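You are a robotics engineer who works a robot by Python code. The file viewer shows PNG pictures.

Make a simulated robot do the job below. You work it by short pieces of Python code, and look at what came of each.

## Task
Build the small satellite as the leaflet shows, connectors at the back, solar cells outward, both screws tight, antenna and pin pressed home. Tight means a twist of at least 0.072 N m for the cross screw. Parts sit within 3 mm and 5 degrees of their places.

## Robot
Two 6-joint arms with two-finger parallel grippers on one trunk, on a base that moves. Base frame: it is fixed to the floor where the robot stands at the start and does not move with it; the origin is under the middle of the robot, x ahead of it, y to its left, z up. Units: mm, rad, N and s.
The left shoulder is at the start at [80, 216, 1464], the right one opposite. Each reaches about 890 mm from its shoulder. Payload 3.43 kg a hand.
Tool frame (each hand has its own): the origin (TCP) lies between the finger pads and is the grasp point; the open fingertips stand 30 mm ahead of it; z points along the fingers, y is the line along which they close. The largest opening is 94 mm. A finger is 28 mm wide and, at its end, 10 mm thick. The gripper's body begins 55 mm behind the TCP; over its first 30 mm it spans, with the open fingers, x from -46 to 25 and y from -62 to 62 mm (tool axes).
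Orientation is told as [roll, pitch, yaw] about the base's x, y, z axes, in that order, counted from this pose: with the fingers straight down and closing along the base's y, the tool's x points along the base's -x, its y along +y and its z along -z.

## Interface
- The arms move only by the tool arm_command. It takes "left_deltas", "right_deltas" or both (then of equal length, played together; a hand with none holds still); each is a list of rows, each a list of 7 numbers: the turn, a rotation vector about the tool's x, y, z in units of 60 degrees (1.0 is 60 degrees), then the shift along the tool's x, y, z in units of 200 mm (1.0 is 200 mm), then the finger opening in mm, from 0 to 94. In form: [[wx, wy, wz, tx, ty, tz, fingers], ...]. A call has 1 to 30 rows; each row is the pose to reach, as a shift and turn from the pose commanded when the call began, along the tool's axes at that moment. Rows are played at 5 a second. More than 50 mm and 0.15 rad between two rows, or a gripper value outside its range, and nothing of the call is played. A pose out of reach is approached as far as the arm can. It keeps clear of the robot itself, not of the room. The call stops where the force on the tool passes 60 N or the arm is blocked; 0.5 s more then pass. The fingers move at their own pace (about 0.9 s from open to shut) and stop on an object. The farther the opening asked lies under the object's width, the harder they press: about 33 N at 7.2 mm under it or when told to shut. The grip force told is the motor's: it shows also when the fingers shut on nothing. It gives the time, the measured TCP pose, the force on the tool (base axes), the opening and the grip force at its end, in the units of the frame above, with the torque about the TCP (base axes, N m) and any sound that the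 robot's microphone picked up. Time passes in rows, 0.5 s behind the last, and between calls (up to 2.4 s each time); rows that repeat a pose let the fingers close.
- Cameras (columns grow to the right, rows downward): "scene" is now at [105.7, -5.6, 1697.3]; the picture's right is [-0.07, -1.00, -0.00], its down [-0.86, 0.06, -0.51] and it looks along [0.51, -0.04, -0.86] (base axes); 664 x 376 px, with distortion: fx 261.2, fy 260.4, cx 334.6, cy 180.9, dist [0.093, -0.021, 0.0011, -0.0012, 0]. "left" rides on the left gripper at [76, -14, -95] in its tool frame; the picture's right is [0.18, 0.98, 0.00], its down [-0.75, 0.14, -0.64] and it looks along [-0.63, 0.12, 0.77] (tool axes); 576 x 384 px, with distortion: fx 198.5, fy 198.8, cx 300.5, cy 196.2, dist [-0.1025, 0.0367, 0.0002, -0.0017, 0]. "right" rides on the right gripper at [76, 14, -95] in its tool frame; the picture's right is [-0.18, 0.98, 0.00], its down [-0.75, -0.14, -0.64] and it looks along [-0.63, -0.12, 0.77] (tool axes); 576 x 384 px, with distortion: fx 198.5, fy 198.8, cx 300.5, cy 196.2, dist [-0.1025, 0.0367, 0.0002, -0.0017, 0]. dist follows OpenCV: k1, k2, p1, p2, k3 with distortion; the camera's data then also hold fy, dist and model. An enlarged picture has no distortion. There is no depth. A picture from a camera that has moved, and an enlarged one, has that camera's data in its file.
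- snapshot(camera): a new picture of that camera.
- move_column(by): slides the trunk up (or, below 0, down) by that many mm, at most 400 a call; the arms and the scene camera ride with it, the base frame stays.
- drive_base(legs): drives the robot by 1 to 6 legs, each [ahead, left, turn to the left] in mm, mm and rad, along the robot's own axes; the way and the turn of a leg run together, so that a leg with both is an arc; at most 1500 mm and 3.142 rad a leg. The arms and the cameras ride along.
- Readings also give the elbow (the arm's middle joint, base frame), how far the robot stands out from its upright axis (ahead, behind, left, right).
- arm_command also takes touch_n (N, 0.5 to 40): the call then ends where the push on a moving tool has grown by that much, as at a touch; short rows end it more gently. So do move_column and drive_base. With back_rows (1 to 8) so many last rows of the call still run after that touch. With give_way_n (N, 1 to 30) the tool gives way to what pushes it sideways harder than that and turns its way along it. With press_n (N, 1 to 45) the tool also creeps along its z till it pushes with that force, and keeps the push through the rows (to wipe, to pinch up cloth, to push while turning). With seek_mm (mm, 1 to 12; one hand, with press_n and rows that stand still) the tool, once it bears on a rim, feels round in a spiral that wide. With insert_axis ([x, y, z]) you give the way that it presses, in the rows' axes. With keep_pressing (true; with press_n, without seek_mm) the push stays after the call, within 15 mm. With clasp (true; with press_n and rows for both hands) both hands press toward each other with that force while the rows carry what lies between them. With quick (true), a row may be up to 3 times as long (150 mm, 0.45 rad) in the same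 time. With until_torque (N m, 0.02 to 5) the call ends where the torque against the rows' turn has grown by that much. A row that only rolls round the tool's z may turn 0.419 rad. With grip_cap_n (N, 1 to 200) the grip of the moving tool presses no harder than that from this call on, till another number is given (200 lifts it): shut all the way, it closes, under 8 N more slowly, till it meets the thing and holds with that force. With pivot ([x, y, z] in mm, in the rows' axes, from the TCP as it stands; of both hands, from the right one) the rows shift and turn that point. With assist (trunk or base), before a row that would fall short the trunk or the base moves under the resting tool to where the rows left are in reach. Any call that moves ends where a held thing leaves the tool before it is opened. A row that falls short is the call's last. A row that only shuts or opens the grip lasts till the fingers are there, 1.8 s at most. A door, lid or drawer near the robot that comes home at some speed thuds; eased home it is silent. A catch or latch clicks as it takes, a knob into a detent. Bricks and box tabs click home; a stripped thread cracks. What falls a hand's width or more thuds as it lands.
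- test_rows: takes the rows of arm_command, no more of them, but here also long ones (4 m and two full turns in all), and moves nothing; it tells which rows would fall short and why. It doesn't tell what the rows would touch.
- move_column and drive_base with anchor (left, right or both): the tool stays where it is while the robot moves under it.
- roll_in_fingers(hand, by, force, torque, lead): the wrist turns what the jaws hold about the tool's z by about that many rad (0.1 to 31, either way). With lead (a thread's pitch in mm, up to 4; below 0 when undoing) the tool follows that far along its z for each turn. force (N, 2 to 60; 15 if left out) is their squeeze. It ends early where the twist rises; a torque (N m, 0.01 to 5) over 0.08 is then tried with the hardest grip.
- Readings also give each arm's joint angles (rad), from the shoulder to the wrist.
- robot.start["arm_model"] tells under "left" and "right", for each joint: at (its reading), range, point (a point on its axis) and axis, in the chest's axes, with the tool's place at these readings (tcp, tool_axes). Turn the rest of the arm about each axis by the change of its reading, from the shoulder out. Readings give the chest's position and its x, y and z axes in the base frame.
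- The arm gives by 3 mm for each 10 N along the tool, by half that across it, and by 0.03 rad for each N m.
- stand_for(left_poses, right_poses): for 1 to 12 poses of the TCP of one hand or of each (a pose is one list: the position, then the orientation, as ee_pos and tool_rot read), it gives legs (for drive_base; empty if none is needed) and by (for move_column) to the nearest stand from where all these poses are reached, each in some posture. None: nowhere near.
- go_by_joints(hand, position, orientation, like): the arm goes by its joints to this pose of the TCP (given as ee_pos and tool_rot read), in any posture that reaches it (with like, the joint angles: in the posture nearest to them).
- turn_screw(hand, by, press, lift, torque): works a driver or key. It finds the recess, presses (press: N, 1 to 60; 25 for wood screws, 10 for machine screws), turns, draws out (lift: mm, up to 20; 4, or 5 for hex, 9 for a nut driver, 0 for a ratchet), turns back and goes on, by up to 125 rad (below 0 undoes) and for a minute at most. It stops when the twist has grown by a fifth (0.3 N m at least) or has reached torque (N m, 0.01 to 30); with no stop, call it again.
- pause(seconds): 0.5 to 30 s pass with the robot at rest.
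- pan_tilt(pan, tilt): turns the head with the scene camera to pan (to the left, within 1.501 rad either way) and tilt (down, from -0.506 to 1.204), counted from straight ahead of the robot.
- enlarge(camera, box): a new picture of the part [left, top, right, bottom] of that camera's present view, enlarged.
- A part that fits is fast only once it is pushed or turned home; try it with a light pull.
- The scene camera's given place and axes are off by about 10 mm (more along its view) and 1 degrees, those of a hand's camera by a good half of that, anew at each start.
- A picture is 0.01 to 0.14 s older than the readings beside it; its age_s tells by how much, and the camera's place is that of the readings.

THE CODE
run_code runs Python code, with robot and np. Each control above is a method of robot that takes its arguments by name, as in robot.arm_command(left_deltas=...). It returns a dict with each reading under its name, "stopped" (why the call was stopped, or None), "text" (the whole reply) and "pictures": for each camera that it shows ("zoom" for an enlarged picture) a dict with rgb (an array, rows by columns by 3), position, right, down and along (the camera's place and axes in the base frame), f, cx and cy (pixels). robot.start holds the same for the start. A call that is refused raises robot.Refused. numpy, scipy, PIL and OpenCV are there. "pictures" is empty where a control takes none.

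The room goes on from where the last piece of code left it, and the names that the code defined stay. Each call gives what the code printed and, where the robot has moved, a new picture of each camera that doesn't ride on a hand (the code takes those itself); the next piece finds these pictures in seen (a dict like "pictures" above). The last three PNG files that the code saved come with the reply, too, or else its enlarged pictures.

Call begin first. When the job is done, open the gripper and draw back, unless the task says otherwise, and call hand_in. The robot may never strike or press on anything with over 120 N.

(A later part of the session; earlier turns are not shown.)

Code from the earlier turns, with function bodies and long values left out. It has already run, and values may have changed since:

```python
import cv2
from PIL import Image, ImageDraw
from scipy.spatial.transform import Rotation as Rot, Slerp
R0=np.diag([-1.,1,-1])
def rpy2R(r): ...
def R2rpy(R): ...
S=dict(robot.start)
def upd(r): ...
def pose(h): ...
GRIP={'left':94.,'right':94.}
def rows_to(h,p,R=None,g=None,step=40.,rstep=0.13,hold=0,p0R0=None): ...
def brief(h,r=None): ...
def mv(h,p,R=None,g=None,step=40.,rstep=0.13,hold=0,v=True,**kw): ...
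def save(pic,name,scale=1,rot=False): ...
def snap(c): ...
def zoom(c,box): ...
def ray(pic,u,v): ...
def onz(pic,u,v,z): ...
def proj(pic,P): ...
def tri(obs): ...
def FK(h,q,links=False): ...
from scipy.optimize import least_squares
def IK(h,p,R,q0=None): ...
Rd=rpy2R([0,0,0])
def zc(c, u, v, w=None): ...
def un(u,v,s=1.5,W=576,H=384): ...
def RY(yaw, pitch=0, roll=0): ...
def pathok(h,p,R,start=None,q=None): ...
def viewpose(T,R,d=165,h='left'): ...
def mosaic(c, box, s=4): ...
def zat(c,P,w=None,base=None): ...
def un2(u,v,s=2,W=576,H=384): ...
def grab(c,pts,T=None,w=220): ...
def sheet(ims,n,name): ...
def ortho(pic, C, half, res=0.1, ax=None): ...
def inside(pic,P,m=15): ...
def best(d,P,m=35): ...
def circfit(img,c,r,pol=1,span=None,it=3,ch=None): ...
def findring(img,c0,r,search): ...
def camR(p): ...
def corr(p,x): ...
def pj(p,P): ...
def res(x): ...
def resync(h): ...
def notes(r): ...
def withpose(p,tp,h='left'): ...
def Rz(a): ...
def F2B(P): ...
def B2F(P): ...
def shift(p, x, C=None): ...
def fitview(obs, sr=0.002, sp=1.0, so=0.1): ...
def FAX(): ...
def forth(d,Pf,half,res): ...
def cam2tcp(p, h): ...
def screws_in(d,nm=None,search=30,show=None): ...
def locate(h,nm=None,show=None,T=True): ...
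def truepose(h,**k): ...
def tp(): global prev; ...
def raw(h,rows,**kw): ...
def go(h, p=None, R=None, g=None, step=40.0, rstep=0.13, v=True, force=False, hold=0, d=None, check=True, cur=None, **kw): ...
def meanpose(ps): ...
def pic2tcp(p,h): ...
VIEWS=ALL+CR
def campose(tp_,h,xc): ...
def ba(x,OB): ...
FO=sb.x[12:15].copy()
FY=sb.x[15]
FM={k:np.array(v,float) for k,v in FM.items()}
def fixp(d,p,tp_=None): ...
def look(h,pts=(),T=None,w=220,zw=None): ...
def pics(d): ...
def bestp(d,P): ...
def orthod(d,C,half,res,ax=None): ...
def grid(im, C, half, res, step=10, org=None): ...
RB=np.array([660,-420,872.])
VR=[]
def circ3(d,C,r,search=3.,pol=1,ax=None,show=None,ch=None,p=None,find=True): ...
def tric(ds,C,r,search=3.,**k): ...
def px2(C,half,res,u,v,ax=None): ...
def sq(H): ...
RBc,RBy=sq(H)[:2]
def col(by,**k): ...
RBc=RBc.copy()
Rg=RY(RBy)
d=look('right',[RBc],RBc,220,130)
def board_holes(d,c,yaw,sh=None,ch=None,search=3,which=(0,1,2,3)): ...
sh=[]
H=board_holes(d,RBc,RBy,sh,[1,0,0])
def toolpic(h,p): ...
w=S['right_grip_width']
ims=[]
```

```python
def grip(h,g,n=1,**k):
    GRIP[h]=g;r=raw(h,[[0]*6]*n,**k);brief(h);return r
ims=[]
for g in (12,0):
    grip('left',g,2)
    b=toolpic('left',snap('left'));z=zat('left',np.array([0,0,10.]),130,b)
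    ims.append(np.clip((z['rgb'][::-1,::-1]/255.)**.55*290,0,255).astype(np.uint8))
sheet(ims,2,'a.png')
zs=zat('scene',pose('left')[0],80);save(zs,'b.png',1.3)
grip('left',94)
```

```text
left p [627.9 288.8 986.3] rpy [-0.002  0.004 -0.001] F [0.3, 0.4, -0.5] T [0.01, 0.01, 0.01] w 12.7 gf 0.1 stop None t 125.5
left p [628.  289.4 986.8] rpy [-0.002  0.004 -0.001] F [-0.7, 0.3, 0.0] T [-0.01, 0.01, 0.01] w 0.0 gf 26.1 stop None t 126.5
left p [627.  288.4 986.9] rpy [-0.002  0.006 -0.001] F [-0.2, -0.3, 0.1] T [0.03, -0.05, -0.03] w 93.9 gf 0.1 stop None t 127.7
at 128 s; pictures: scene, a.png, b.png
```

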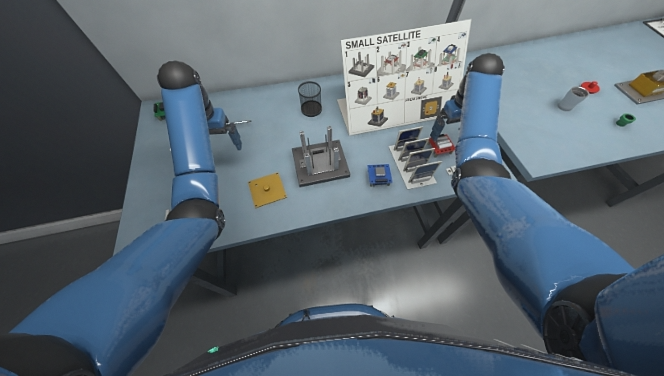

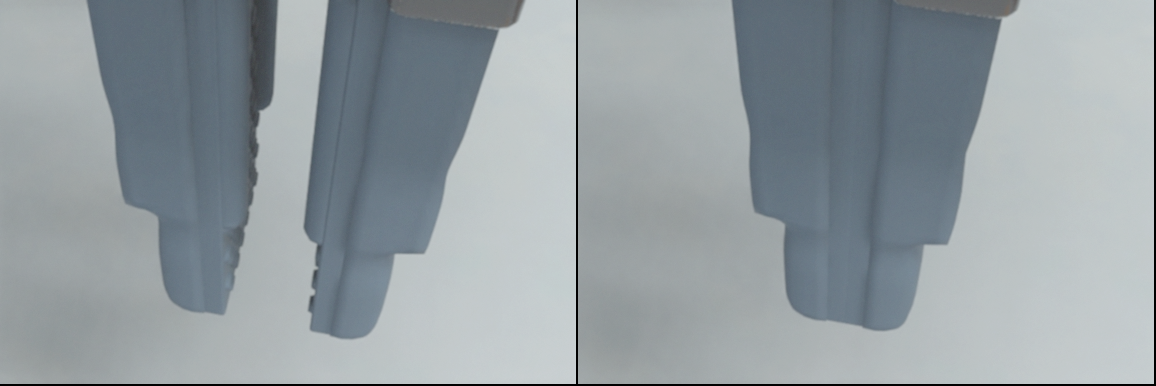

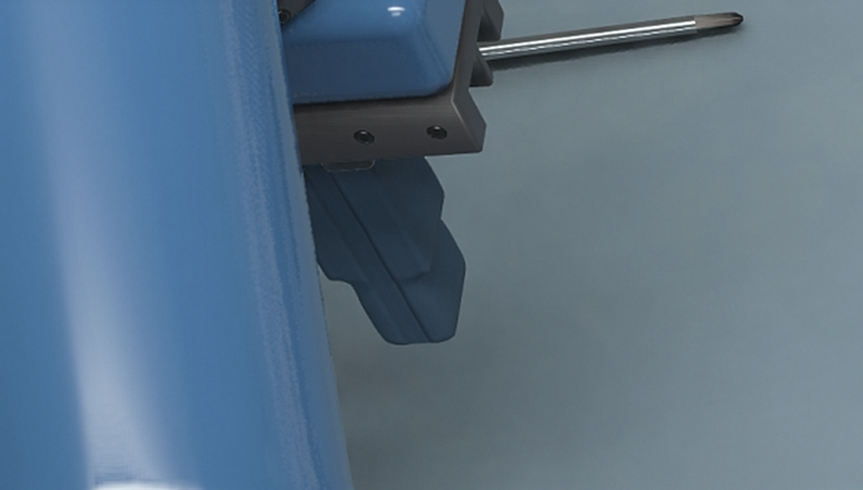

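```python
RBc=np.array([645.7,-419.2,875.6]);Rg=RY(9.1)
go('right',[*RBc[:2],915],Rg,step=20)
go('right',[*RBc[:2],896],Rg,step=8,touch_n=6)
d=look('right',[],RBc,220);save(d['wide'],'a.png',1.5,True)
grip('right',55,2,grip_cap_n=25)
d=look('right',[],RBc,220);save(d['wide'],'b.png',1.5,True)
```

```text
right p [ 645.2 -417.3  914.7] rpy [ 0.001 -0.002  0.161] F [0.0, -0.8, 0.3] T [-0.01, -0.01, -0.01] w 88.3 gf 0.0 stop None t 128.7
right p [ 646.4 -419.2  896.4] rpy [ 0.003 -0.002  0.161] F [-0.2, -0.3, -0.3] T [0.01, -0.02, -0.03] w 88.3 gf 0.1 stop None t 129.8
right p [ 646.5 -418.8  896. ] rpy [0.003 0.    0.161] F [0.3, 0.2, -0.1] T [0.0, 0.0, -0.01] w 70.5 gf 22.8 stop None t 131.2
at 131 s; pictures: scene, a.png, b.png
```

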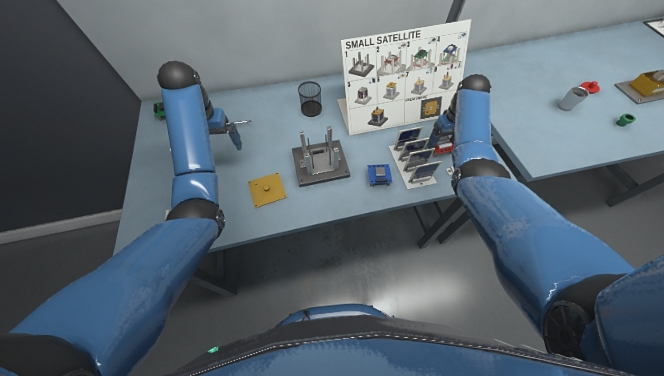

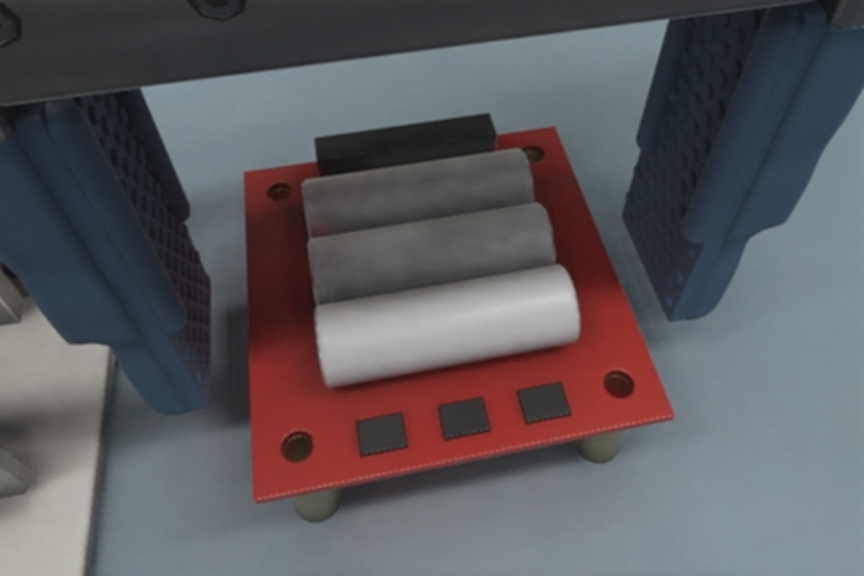

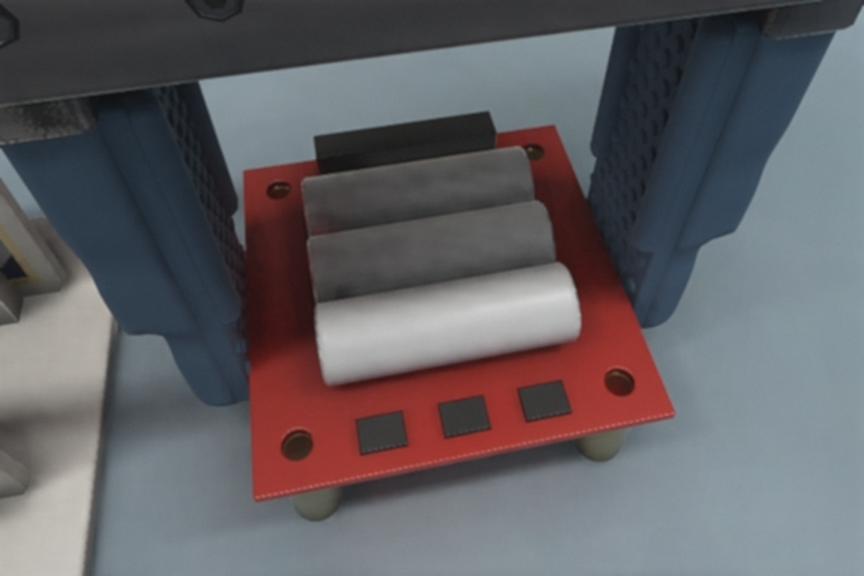

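```python
col(100)
go('right',[645,-419,1045],Rg)
Rf=lambda yaw=0: RY(np.degrees(FY)+yaw)
go('right',[*FO[:2],1045],Rf())
def inhand_board(h,z0=20,yaw0=0,ch=None,which=(0,1,2,3),sh=None):
    # board frame axes in tool: x_b = -x_t, y_b = y_t, z_b = -z_t (yaw0 turns it)
    b=toolpic(h,snap(h));Rb=R0@Rz(np.radians(yaw0));pb=np.array([0,0,z0],float);obs=[]
    M=np.array([(28,28,0),(28,-28,0),(-28,28,0),(-28,-28,0)],float)
    for i in which:
        C=pb+Rb@M[i];z=toolpic(h,zat(h,C,None,b))
        o=circ3(None,C,2.6,3,p=z,show=sh,ch=ch,ax=(Rb[:,0],Rb[:,1]));obs.append((z,o['uv'],M[i]))
    def f(x):
        R=Rot.from_rotvec(x[:3]).as_matrix()@Rb
        return np.r_[np.concatenate([(pj(z,pb+x[3:]+R@m)-uv)/z['f']*130/.05 for z,uv,m in obs]),x[:2]/.01]
    s=least_squares(f,np.zeros(6),x_scale=[.003]*3+[1]*3)
    print('in hand',pb+s.x[3:],np.degrees(s.x[:3]),(s.fun[:-2]*.05).std().round(3))
    return pb+s.x[3:],Rot.from_rotvec(s.x[:3]).as_matrix()@Rb
sh=[];IH=inhand_board('right',ch=[1,0,0],sh=sh);sheet(sh,4,'a.png')
d=look('right',[],F2B([-20,0,80]),260);save(d['wide'],'b.png',2,True)
```

```text
!! stopped: the held thing left the tool; the commanded pose is now the measured one
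chest [1.3, -1.4, 1462.2] L [627.9, 288.2, 1087.0] R [645.3, -419.6, 996.4] the held thing left the tool; the commanded pose is now the measured one
right p [ 644.5 -417.1 1046.4] rpy [ 0.001 -0.002  0.161] F [0.1, 0.8, 0.1] T [0.01, -0.01, -0.01] w 55.4 gf 0.1 stop None t 134.2
right p [ 619.4   -1.3 1043.1] rpy [-0.005 -0.001  0.143] F [-0.3, -0.5, 0.2] T [0.0, -0.01, 0.0] w 55.4 gf 0.1 stop None t 137.0
in hand [-1.186  2.173 20.078] [1.753 6.932 1.576] 0.53
at 137 s; pictures: scene, a.png, b.png
```

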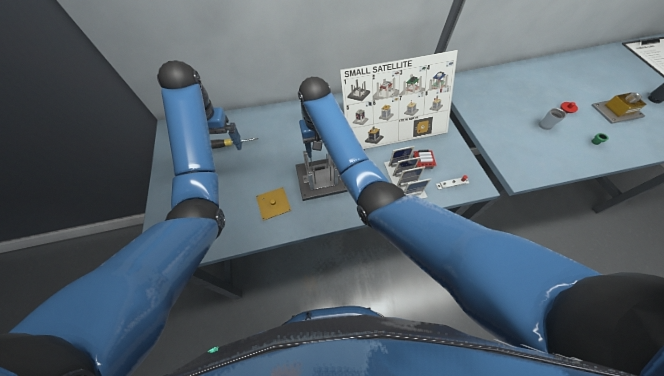

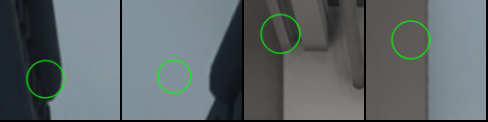

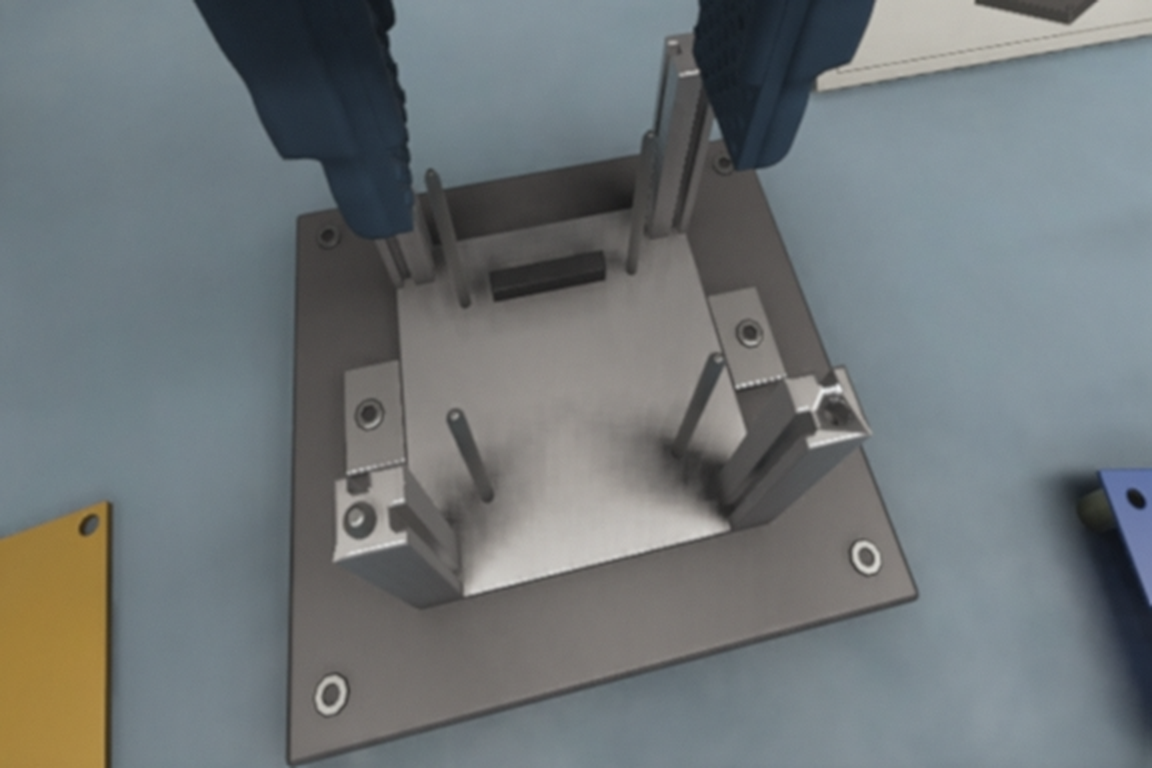

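```python
z=zc('scene',425,168,90);save(z,'a.png',1.8)
print(S['text'])
```

```text
t: 137.0
left_ee_pos: [627.8, 288.2, 1087.3]
left_tool_rot: [-0.002, 0.006, -0.001]
left_ft_force: [-0.5, 0.0, -0.6]
left_wrist_torque: [-0.01, 0.03, -0.03]
left_grip_width: 93.9
left_grasp_force: 0.0
left_joint angles: [0.133, 0.648, 0.0, 1.342, 0.002, -1.997, -0.134]
left_elbow: [327.2, 250.4, 1196.7]
right_ee_pos: [619.4, -1.3, 1043.1]
right_tool_rot: [-0.005, -0.001, 0.143]
right_ft_force: [-0.3, -0.5, 0.2]
right_wrist_torque: [0.0, -0.01, 0.0]
right_grip_width: 55.4
right_grasp_force: 0.1
right_joint angles: [-0.38, 0.705, 0.0, 1.098, -0.005, -1.805, 0.237]
right_elbow: [326.1, -117.0, 1211.5]
right joints allow a turn about the tool's z of: [2.618, -3.142]
trunk travel left (down, up): [-796.0, 44.0]
robot x, y, heading: [1.1, 0.9, -0.005]
stands out: [674.0, 332.0, 350.0, 307.0]
chest position: [1.9, -0.9, 1463.6]
chest axes: [[1.0, 0.0, -0.0003], [0.0, 1.0, 0.0002], [0.0003, -0.0002, 1.0]]
head pan, tilt: [-0.073, 1.03]
at 137 s; pictures: a.png
```

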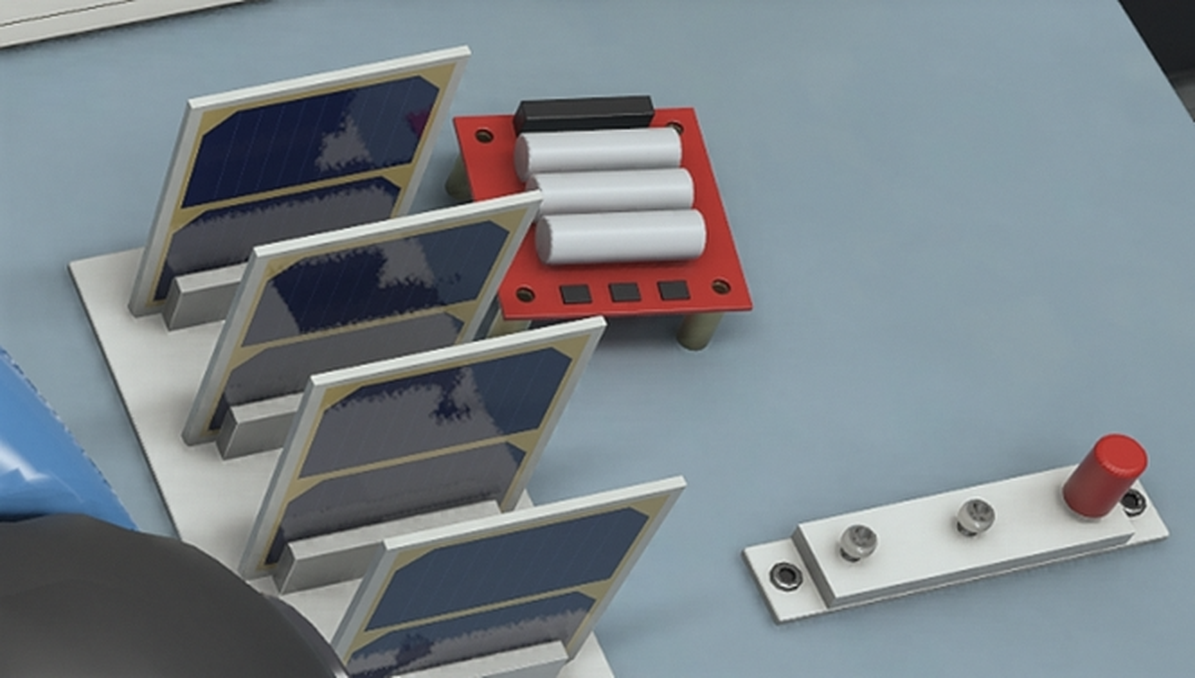

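```python
class Stop(Exception): pass
def chk(r,ok=False):
    if r['stopped'] and not ok: raise Stop(r['stopped'])
    return r
_go=go;_col=col
def G(h,p=None,R=None,ok=False,**k): return chk(_go(h,p,R,**k),ok)
def COL(by,ok=False,**k): return chk(_col(by,**k),ok)
RB=np.array([650,-395,875.6]);VR=[]
G('right',[600,-380,1045],Rd,g=60)
for v in [(0,0,0),(-60,0,0),(60,0,0)]:
    R=RY(*v);p=viewpose(RB,R,140,'right')
    G('right',p,R);VR.append(look('right',[RB,[640,-340,930]],[640,-370,900],260,120))
sheet([grid(orthod(d,RB,90,.3),RB,90,.3) for d in VR[:2]],2,'a.png');save(VR[0]['wide'],'b.png',2,True)
C=np.array([600,-340,950.]);sheet([grid(orthod(d,C,90,.4),C,90,.4) for d in VR],3,'c.png')
```

```text
right p [ 600.6 -381.  1041.9] rpy [-0.001  0.005  0.   ] F [-1.1, -0.5, 0.7] T [0.02, 0.01, -0.04] w 60.4 gf 0.1 stop None t 139.7
right p [ 632.2 -389.6 1016. ] rpy [ 0.009 -0.002 -0.001] F [-0.6, -0.4, -1.4] T [0.0, -0.01, -0.01] w 60.4 gf 0.0 stop None t 140.6
right p [ 645.6 -381.6 1016. ] rpy [-0.005  0.    -1.046] F [0.5, 0.8, 0.2] T [0.02, -0.03, 0.0] w 60.4 gf 0.0 stop None t 142.9
right p [ 638.4 -407.5 1016.5] rpy [-0.005  0.     1.046] F [-0.1, 0.4, -0.2] T [-0.04, 0.03, -0.01] w 60.4 gf 0.0 stop None t 146.8
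at 147 s; pictures: scene, a.png, b.png, c.png
```

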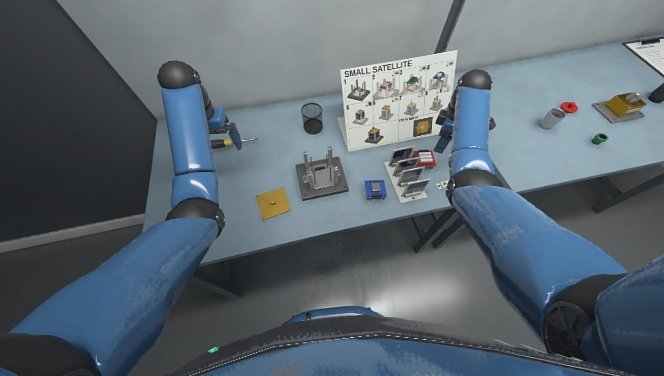

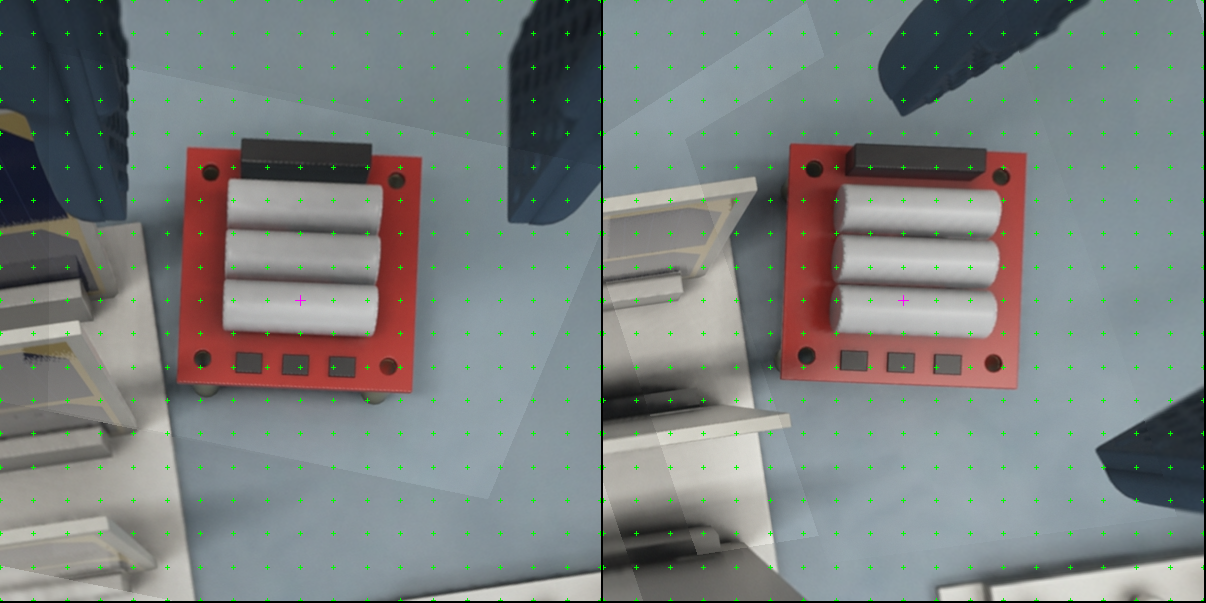

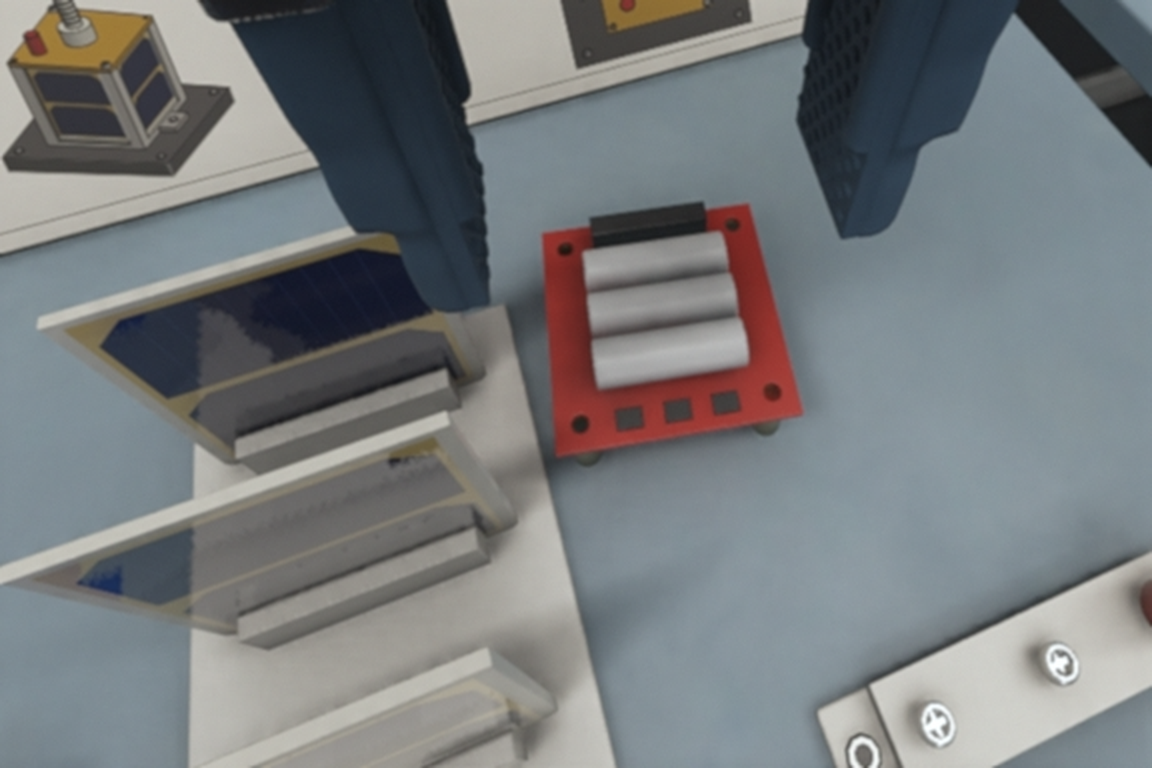

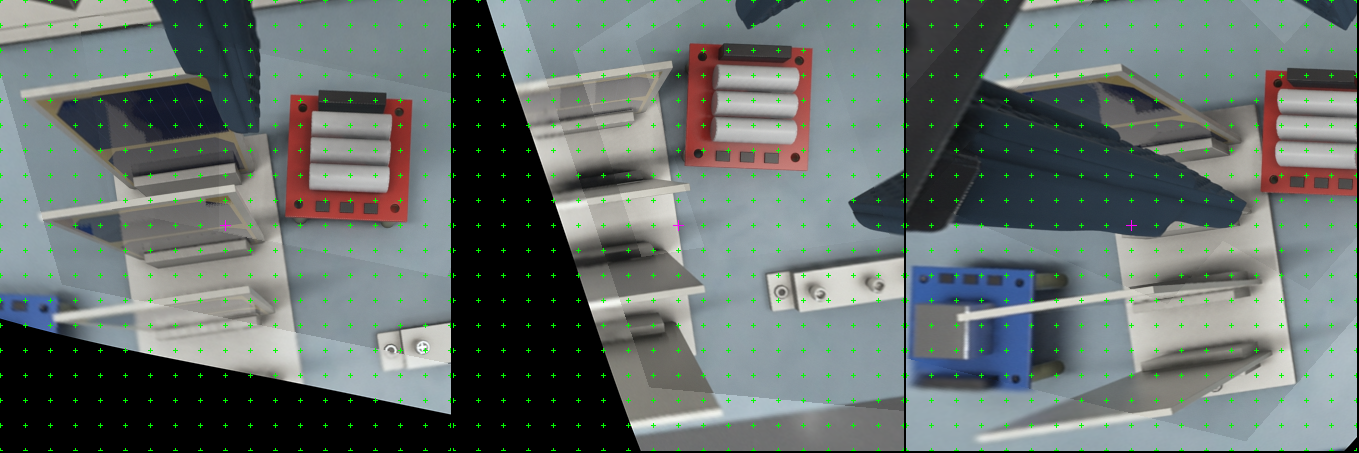

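```python
sh=[];H=[]
for uv in [(211,172),(397,180),(202,358),(388,366)]:
    P,e,r=tric(VR,px2(RB,90,.3,*uv),2.5,show=sh,ch=[1,0,0]);print(P,e,r);H.append(P)
print(sq(H));RBc,RBy=sq(H)[:2];RBc[2]=875.6
Rg=RY(RBy)
G('right',[*RBc[:2],1050],Rg,g=56)
COL(-100)
d=look('right',[RBc],RBc,220,130)
H=board_holes(d,RBc,RBy,None,[1,0,0],which=(2,3));print(H,np.mean(H,0)+Rz(np.radians(RBy))@[28,0,0])
save(d['wide'],'a.png',1.5,True)
G('right',[*RBc[:2],925],Rg,step=8,touch_n=5)
d=look('right',[],RBc,260);save(d['wide'],'b.png',1.5,True)
```

```text
[ 688.44  -367.963  876.128] [0.36, 0.82, 0.54] [2.54 2.59 2.51]
[ 685.887 -423.56   876.328] [0.45, 0.69, 0.4] [2.35 2.37 2.57]
[ 632.682 -365.618  876.3  ] [0.29, 0.67, 0.43] [2.61 2.64 2.58]
[ 630.319 -421.256  876.515] [0.39, 0.8, 0.43] [2.66 2.66 2.73]
(array([ 659.332, -394.599,  876.318]), np.float64(-2.4609083710943556), np.float64(55.71176173445417), np.float64(55.67198734385059))
right p [ 658.6 -394.5 1048.7] rpy [-0.002 -0.001 -0.046] F [1.0, -0.2, 0.1] T [-0.03, 0.0, -0.01] w 56.6 gf 0.0 stop None t 148.9
chest [-0.1, -1.3, 1364.8] L [629.2, 289.2, 987.1] R [659.5, -395.2, 951.1] None
[array([ 632.961, -366.076,  875.6  ]), array([ 630.749, -421.911,  875.6  ])] [ 659.829 -395.196  875.6  ]
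right p [ 659.2 -393.5  923.6] rpy [-0.002  0.    -0.046] F [-0.5, 0.3, 0.2] T [0.04, 0.0, 0.02] w 56.6 gf 0.0 stop None t 152.0
at 152 s; pictures: scene, a.png, b.png
```

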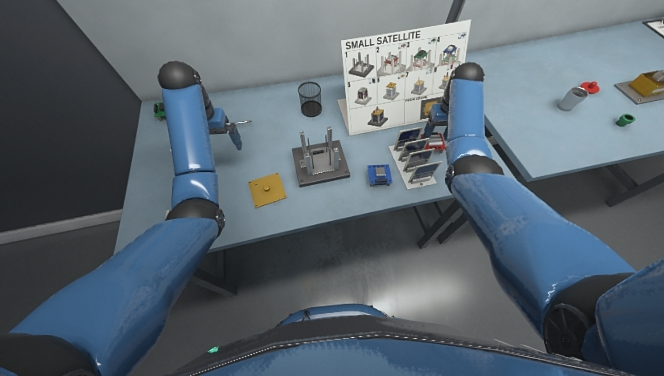

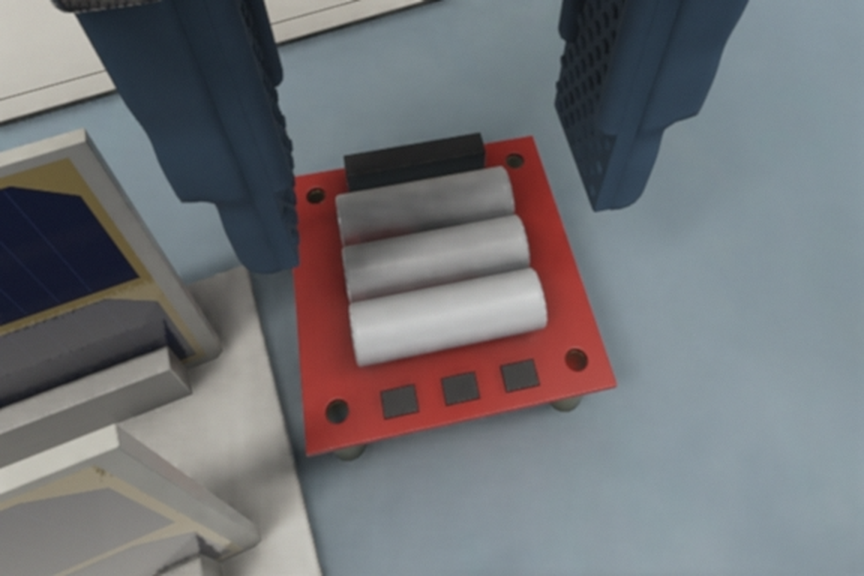

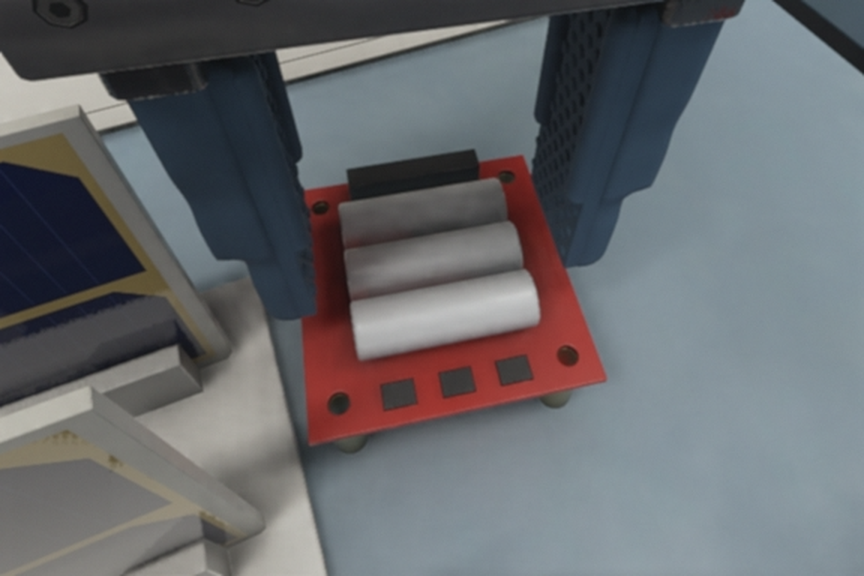

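```python
r=G('right',[659.6,-395,901],Rg,step=2,touch_n=3,ok=True)
print(r['stopped'])
G('right',d=[0,0,1.5])
grip('right',20,2,grip_cap_n=30)
G('right',d=[0,0,10],step=4)
upd(robot.pause(seconds=2));brief('right')
d=look('right',[],RBc,220);save(d['wide'],'a.png',1.5,True)
```

```text
!! stopped in row 11 (right hand): the force on the tool changed by as much as was asked; the commanded pose now lies on the row's line, as far along as the tool got
right p [ 660.2 -394.9  905.1] rpy [ 0.004  0.    -0.043] F [-0.3, 0.0, 0.1] T [-0.01, -0.01, 0.0] w 56.6 gf 0.1 stop stopped in row 11 (right hand): the force on the tool changed by as much as was asked; the commanded pose now lies on the row's line, as far along as the tool got t 154.8
stopped in row 11 (right hand): the force on the tool changed by as much as was asked; the commanded pose now lies on the row's line, as far along as the tool got
right p [ 659.5 -395.5  907.6] rpy [ 0.007 -0.001 -0.044] F [0.6, -0.2, -0.2] T [0.0, -0.01, -0.02] w 56.6 gf 0.2 stop None t 155.2
right p [ 659.1 -395.4  907.6] rpy [ 0.007  0.001 -0.044] F [-0.2, -1.3, 0.6] T [-0.01, 0.01, 0.03] w 43.4 gf 33.5 stop None t 156.4
right p [ 659.6 -394.4  919.5] rpy [ 0.007  0.001 -0.044] F [-0.6, 0.7, -0.8] T [0.01, -0.01, 0.0] w 43.4 gf 33.1 stop None t 157.5
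right p [ 659.7 -394.5  919.6] rpy [ 0.007 -0.001 -0.044] F [-0.1, 0.7, -1.5] T [-0.01, 0.01, 0.01] w 43.4 gf 32.4 stop None t 159.5
at 159 s; pictures: scene, a.png
```

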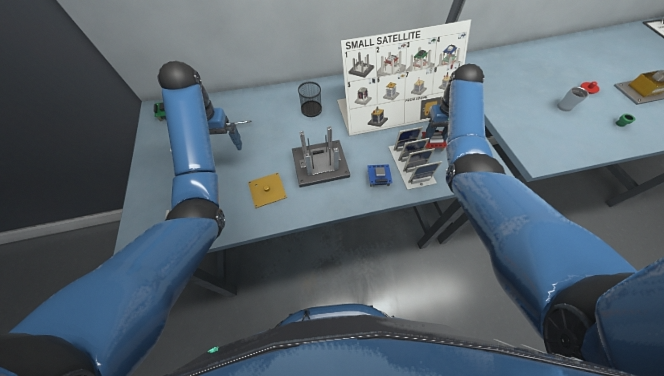

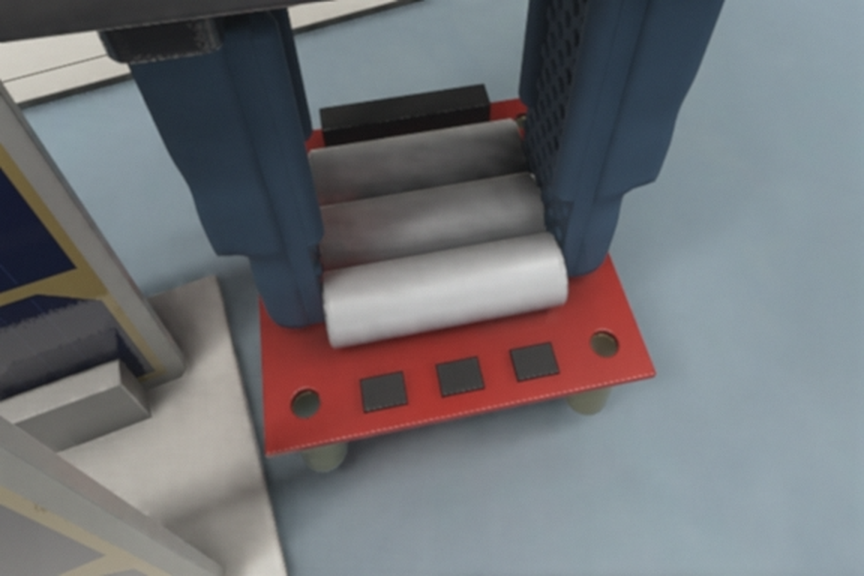

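```python
def inhand_board(h,z0=32,yaw0=0,ch=None,which=(2,3),sh=None,tilt=(0,0),st=.004,x0=0):
    b=toolpic(h,snap(h));Rb=Rot.from_rotvec([*tilt,0]).as_matrix()@R0@Rz(np.radians(yaw0));pb=np.array([x0,0,z0],float);obs=[]
    M=np.array([(28,28,0),(28,-28,0),(-28,28,0),(-28,-28,0)],float)
    for i in which:
        C=pb+Rb@M[i];z=toolpic(h,zat(h,C,None,b))
        o=circ3(None,C,2.6,3,p=z,show=sh,ch=ch,ax=(Rb[:,0],Rb[:,1]));obs.append((z,o['uv'],M[i]))
    def f(x):
        R=Rot.from_rotvec(x[:3]).as_matrix()@Rb
        return np.r_[np.concatenate([(pj(z,pb+x[3:]+R@m)-uv)/z['f']*130/.05 for z,uv,m in obs]),x[:2]/st]
    s=least_squares(f,np.zeros(6),x_scale=[.003]*3+[1]*3)
    print('in hand',pb+s.x[3:],np.degrees(s.x[:3]),(s.fun[:-2]*.05).std().round(3))
    return pb+s.x[3:],Rot.from_rotvec(s.x[:3]).as_matrix()@Rb
sh=[];IH=inhand_board('right',ch=[1,0,0],sh=sh)
G('right',d=[0,-20,15],step=10)
COL(50);COL(50)
IH=inhand_board('right',ch=[1,0,0],sh=sh)
G('right',[645,-415,1055],Rg,step=20)
G('right',[*FO[:2],1055],Rf(),step=25)
IH=inhand_board('right',ch=[1,0,0],sh=sh);sheet(sh,6,'a.png')
d=look('right',[],F2B([-20,0,80]),260);save(d['wide'],'b.png',2,True)
```

```text
in hand [-1.244  0.13  32.791] [-0.     0.     0.034] 0.0
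right p [ 659.1 -414.3  934.4] rpy [ 0.007  0.001 -0.044] F [-0.3, 0.2, -0.2] T [0.01, 0.04, -0.03] w 43.4 gf 32.9 stop None t 160.5
chest [0.6, -0.3, 1414.5] L [629.0, 288.6, 1037.2] R [659.4, -414.3, 982.2] None
chest [1.6, -0.2, 1462.1] L [628.9, 288.3, 1087.3] R [659.6, -414.5, 1031.4] None
in hand [-1.243  0.141 32.773] [-0.    -0.     0.002] 0.0
right p [ 643.6 -411.8 1056. ] rpy [-0.001  0.001 -0.042] F [0.2, -0.2, -1.3] T [-0.02, 0.02, 0.01] w 43.4 gf 32.4 stop None t 163.8
right p [ 616.2   -3.6 1056.2] rpy [-0.004  0.002  0.144] F [0.0, -0.9, -0.4] T [0.03, -0.01, -0.01] w 43.4 gf 32.7 stop None t 167.7
in hand [-1.253  0.139 32.771] [-0.     0.    -0.008] 0.0
at 168 s; pictures: scene, a.png, b.png
```

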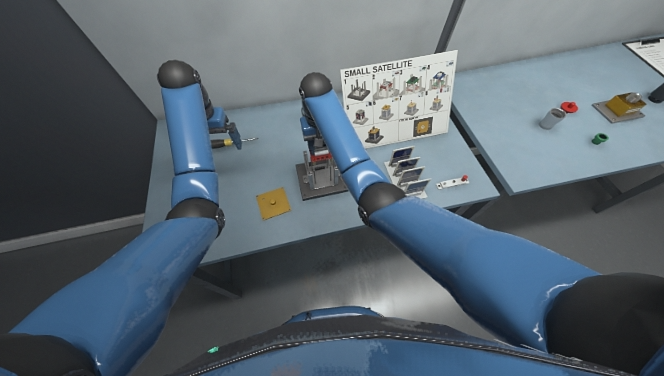

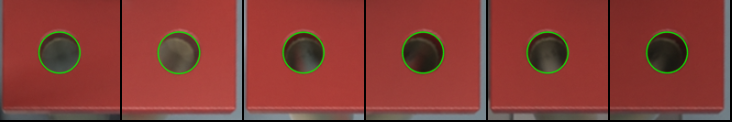

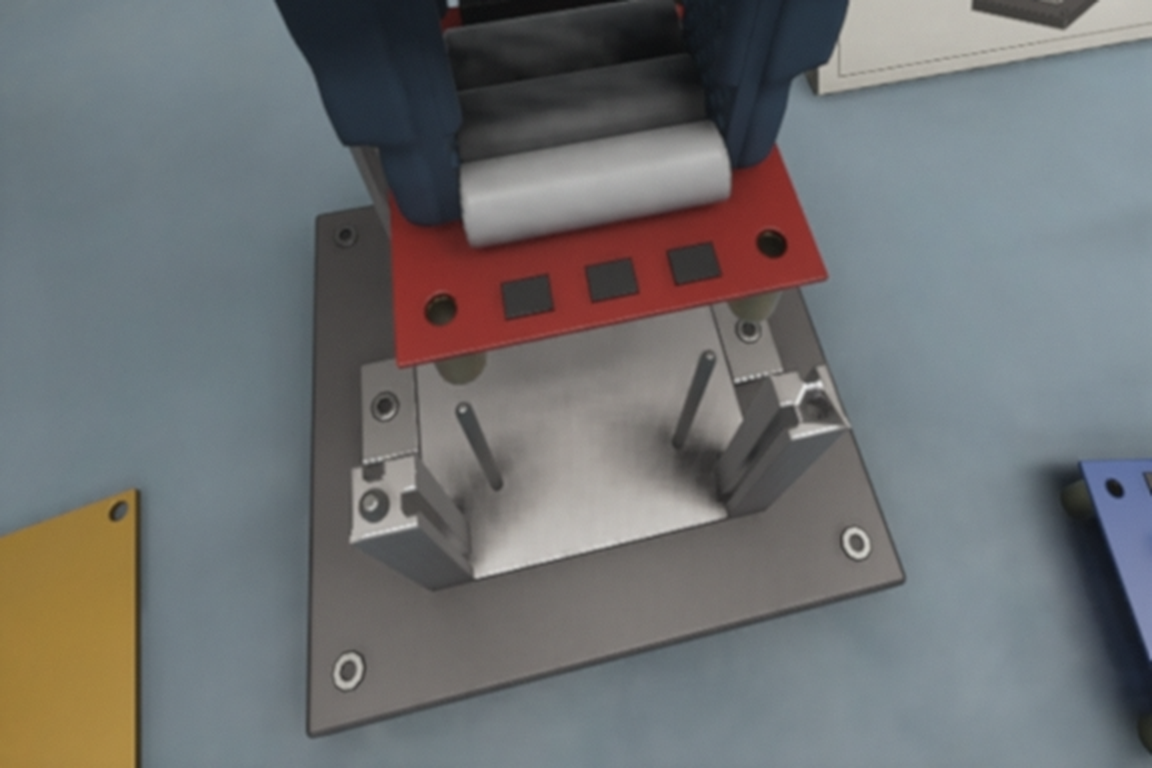

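```python
ims=[];ks=[0,2,3,5,7,8,9,15,22,24,26,27,31,32]
for Pf in ([28,28,90],[28,-28,90],[-28,28,90],[-28,-28,90]):
    for k in ks:
        im=ortho(bestp(VIEWS[k],F2B(Pf)),F2B(Pf),5,.1,FAX());cv2.drawMarker(im,(50,50),(0,255,0),cv2.MARKER_CROSS,5,1);ims.append(im)
sheet(ims,len(ks),'a.png')
ims=[]
for Pf in ([45,45,103],[45,-45,103],[-45,45,103],[-45,-45,103]):
    for k in (3,5,8,15,24,27,29,32):
        ims.append(grid(ortho(bestp(VIEWS[k],F2B(Pf)),F2B(Pf),10,.12,FAX()),0,10,.12,5))
sheet(ims,8,'b.png')
```

```text
at 168 s; pictures: a.png, b.png
```

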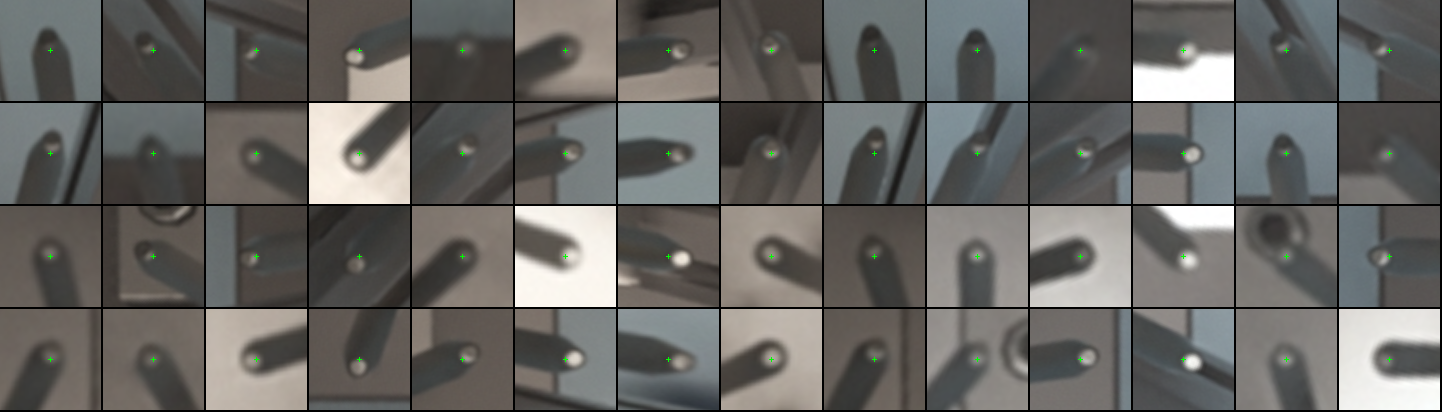

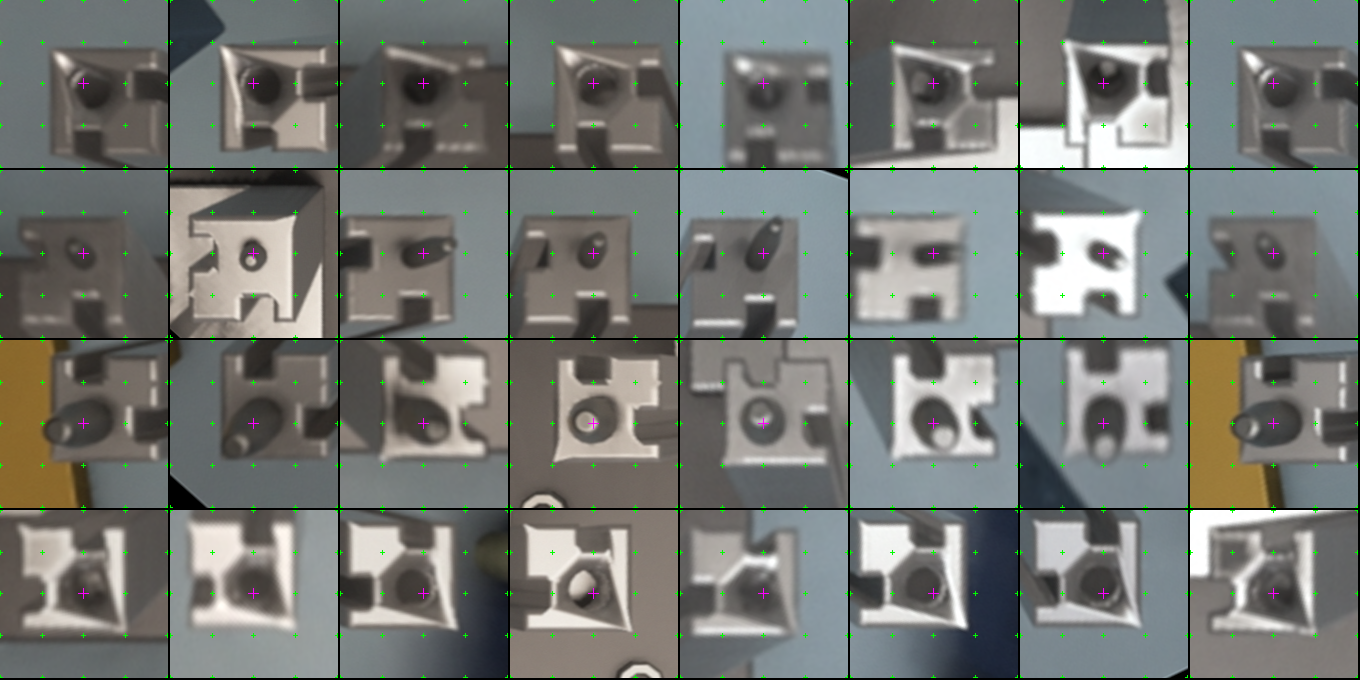

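```python
def locate(h,nm=('sFL','sFR','sL','sR','sBL','sBR'),show=None,extra=(),T=None,w=260,search=3.0):
    d=look(h,[F2B(FM[n]) for n in nm]+list(extra),T,w);obs=[]
    for n,z in zip(nm,d['z']):
        C=F2B(FM[n]);p=fixp(d,z)
        if inside(p,C,20)<0: continue
        o=circ3(d,C,2.13,search,p=p,show=show)
        if o['e']<.1 and abs(o['r']-2.13)<.22: obs.append((n,z,o['uv'],C))
    p0,Rp=d['prior']
    def tp_(x): return p0+x[3:],Rot.from_rotvec(x[:3]).as_matrix()@Rp
    def f(x):
        o=[]
        for n,z,uv,C in obs:
            q=fixp(d,z,tp_(x));o+=list((pj(q,C)-uv)/z['f']*np.linalg.norm(C-q['position'])/.1)
        return np.r_[o,x[:3]/.0015,x[3:]/.7]
    s=least_squares(f,np.zeros(6),x_scale=[.003]*3+[1]*3,loss='soft_l1',f_scale=2)
    d['tp']=tp_(s.x);d['used']=[o[0] for o in obs];d['err']=round(float(s.fun[:-6].std()*.1),2) if obs else None;d['x']=s.x
    return d
def partF(tp_,IH):
    # part pose in the frame's axes
    p=tp_[0]+tp_[1]@IH[0];R=Rz(FY).T@tp_[1]@IH[1];return B2F(p),R
def want(IH,pF,RF=np.eye(3)):
    R=Rz(FY)@RF@IH[1].T;return F2B(pF)-R@IH[0],R
def servo(h,IH,pF,RF=np.eye(3),tol=.4,rtol=.35,n=8,ztol=2,loc=None,**k):
    for i in range(n+1):
        d=locate(h,**k) if loc is None else loc()
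        p,R=partF(d['tp'],IH);e=p-pF;w=np.degrees(Rot.from_matrix(R@RF.T).as_rotvec())
        print(i,'err',e.round(2),w.round(2),d['used'],d['err'])
        pos_ok=max(abs(e[:2]))<tol and abs(e[2])<ztol;rot_ok=max(abs(w))<rtol
        if (pos_ok and rot_ok) or i==n: return d
        if rot_ok:
            G(h,d['tp'][0]-Rz(FY)@e,d['tp'][1],cur=d['tp'],v=False,step=15,hold=1,check=False)
        else: G(h,*want(IH,pF,RF),cur=d['tp'],v=False,step=15,hold=1,check=False)
IHb=(IH[0]+IH[1]@[0,0,-23.5],IH[1])   # underside of the feet
d=servo('right',IHb,np.array([0,0,118.]),nm=('sFL','sFR','sL','sR','sBL'),n=2,tol=1)
d=servo('right',IHb,np.array([0,0,96.]),nm=('sFL','sFR','sL','sR'),T=F2B([-28,0,90]),w=180)
def over(d,pts,p=None,s=2,lines=()):
    p=fixp(d,d['wide']) if p is None else p
    im=cv2.resize(p['rgb'],None,fx=s,fy=s,interpolation=cv2.INTER_CUBIC)
    f=lambda P:tuple(((proj(p,P)[0]+.5)*s-.5).round().astype(int).tolist())
    for P in pts: cv2.drawMarker(im,f(P),(0,255,0),cv2.MARKER_CROSS,7,1)
    for A,B in lines: cv2.line(im,f(A),f(B),(0,255,0),1,cv2.LINE_AA)
    return im[::-1,::-1] if d['cam']!='scene' else im
Image.fromarray(over(d,[F2B([-28,28,91]),F2B([-28,-28,91]),F2B([-44.8,44.8,102]),F2B([-44.8,-44.8,102])])).save('a.png')
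```

```text
0 err [-0.44 -3.44  9.91] [-0.22  0.14  0.07] ['sFL', 'sFR', 'sBL'] 0.02
1 err [ 0.31 -0.46 -0.3 ] [-0.15  0.16  0.08] ['sFL', 'sFR', 'sBL'] 0.01
0 err [ 0.28 -0.48 21.74] [-0.14  0.14  0.07] ['sFL', 'sFR'] 0.02
1 err [1.47 0.94 0.63] [-0.2   0.11  0.08] ['sFL', 'sFR'] 0.01
2 err [-0.48  0.36 -0.25] [-0.2   0.22  0.09] ['sFL', 'sFR'] 0.01
3 err [-0.38  0.25 -0.14] [-0.2   0.22  0.09] ['sFL', 'sFR'] 0.01
at 170 s; pictures: scene, a.png
```

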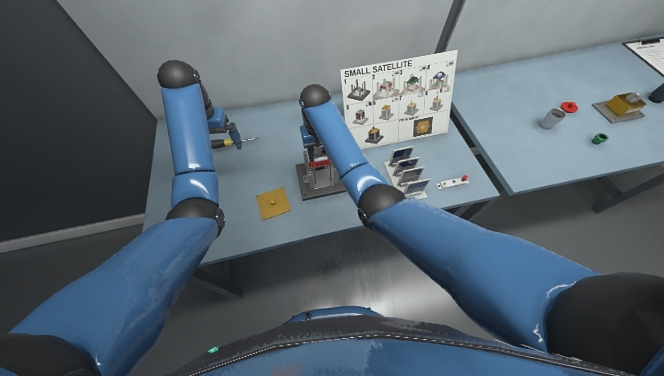

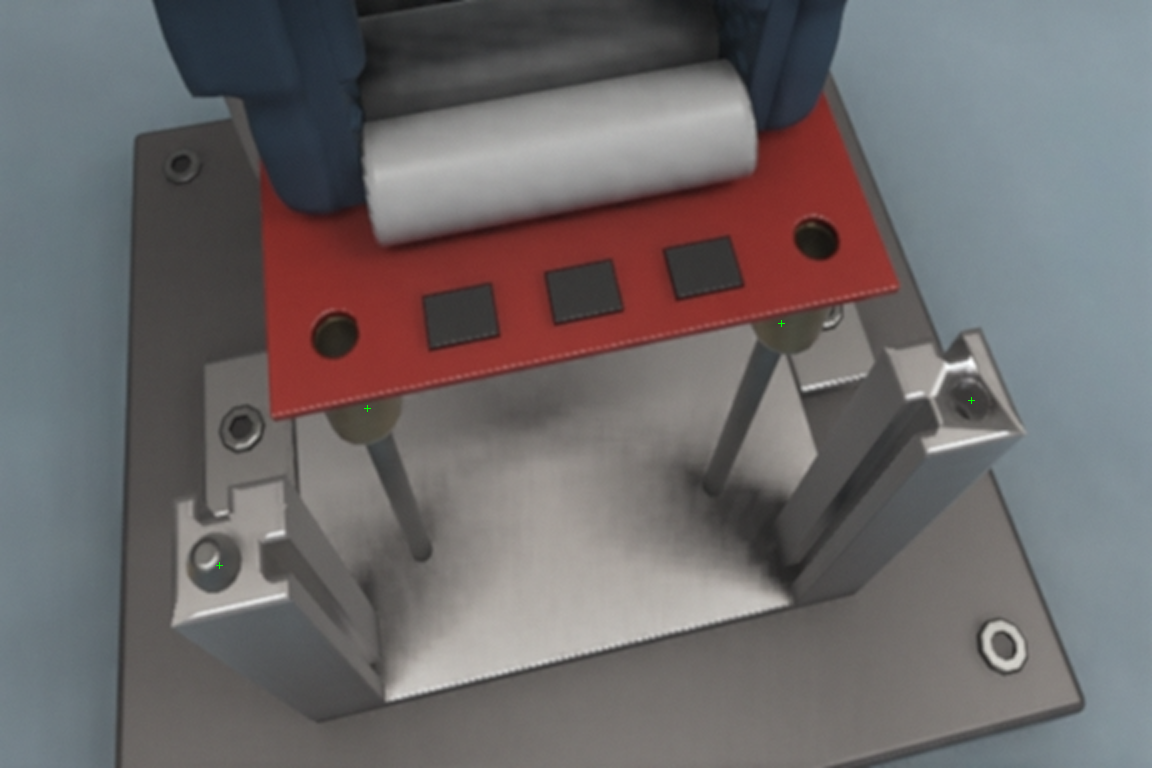

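```python
r=COL(-15,touch_n=4,ok=True);brief('right')
sh=[];d=locate('right',nm=('sFL','sFR','sL'),show=sh,T=F2B([-28,0,90]),w=200);print(partF(d['tp'],IHb)[0],d['used'])
sheet(sh,3,'b.png');save(d['wide'],'a.png',1.5,True)
```

```text
chest [1.0, 0.2, 1450.6] L [629.0, 288.0, 1071.1] R [616.6, 0.4, 1008.1] None
right p [ 616.6    0.4 1008.1] rpy [-0.004  0.004  0.144] F [0.0, -0.7, -1.3] T [-0.02, -0.04, -0.02] w 43.4 gf 33.0 stop None t 171.7
[-0.111  0.365 81.294] ['sFL', 'sFR']
at 172 s; pictures: scene, b.png, a.png
```

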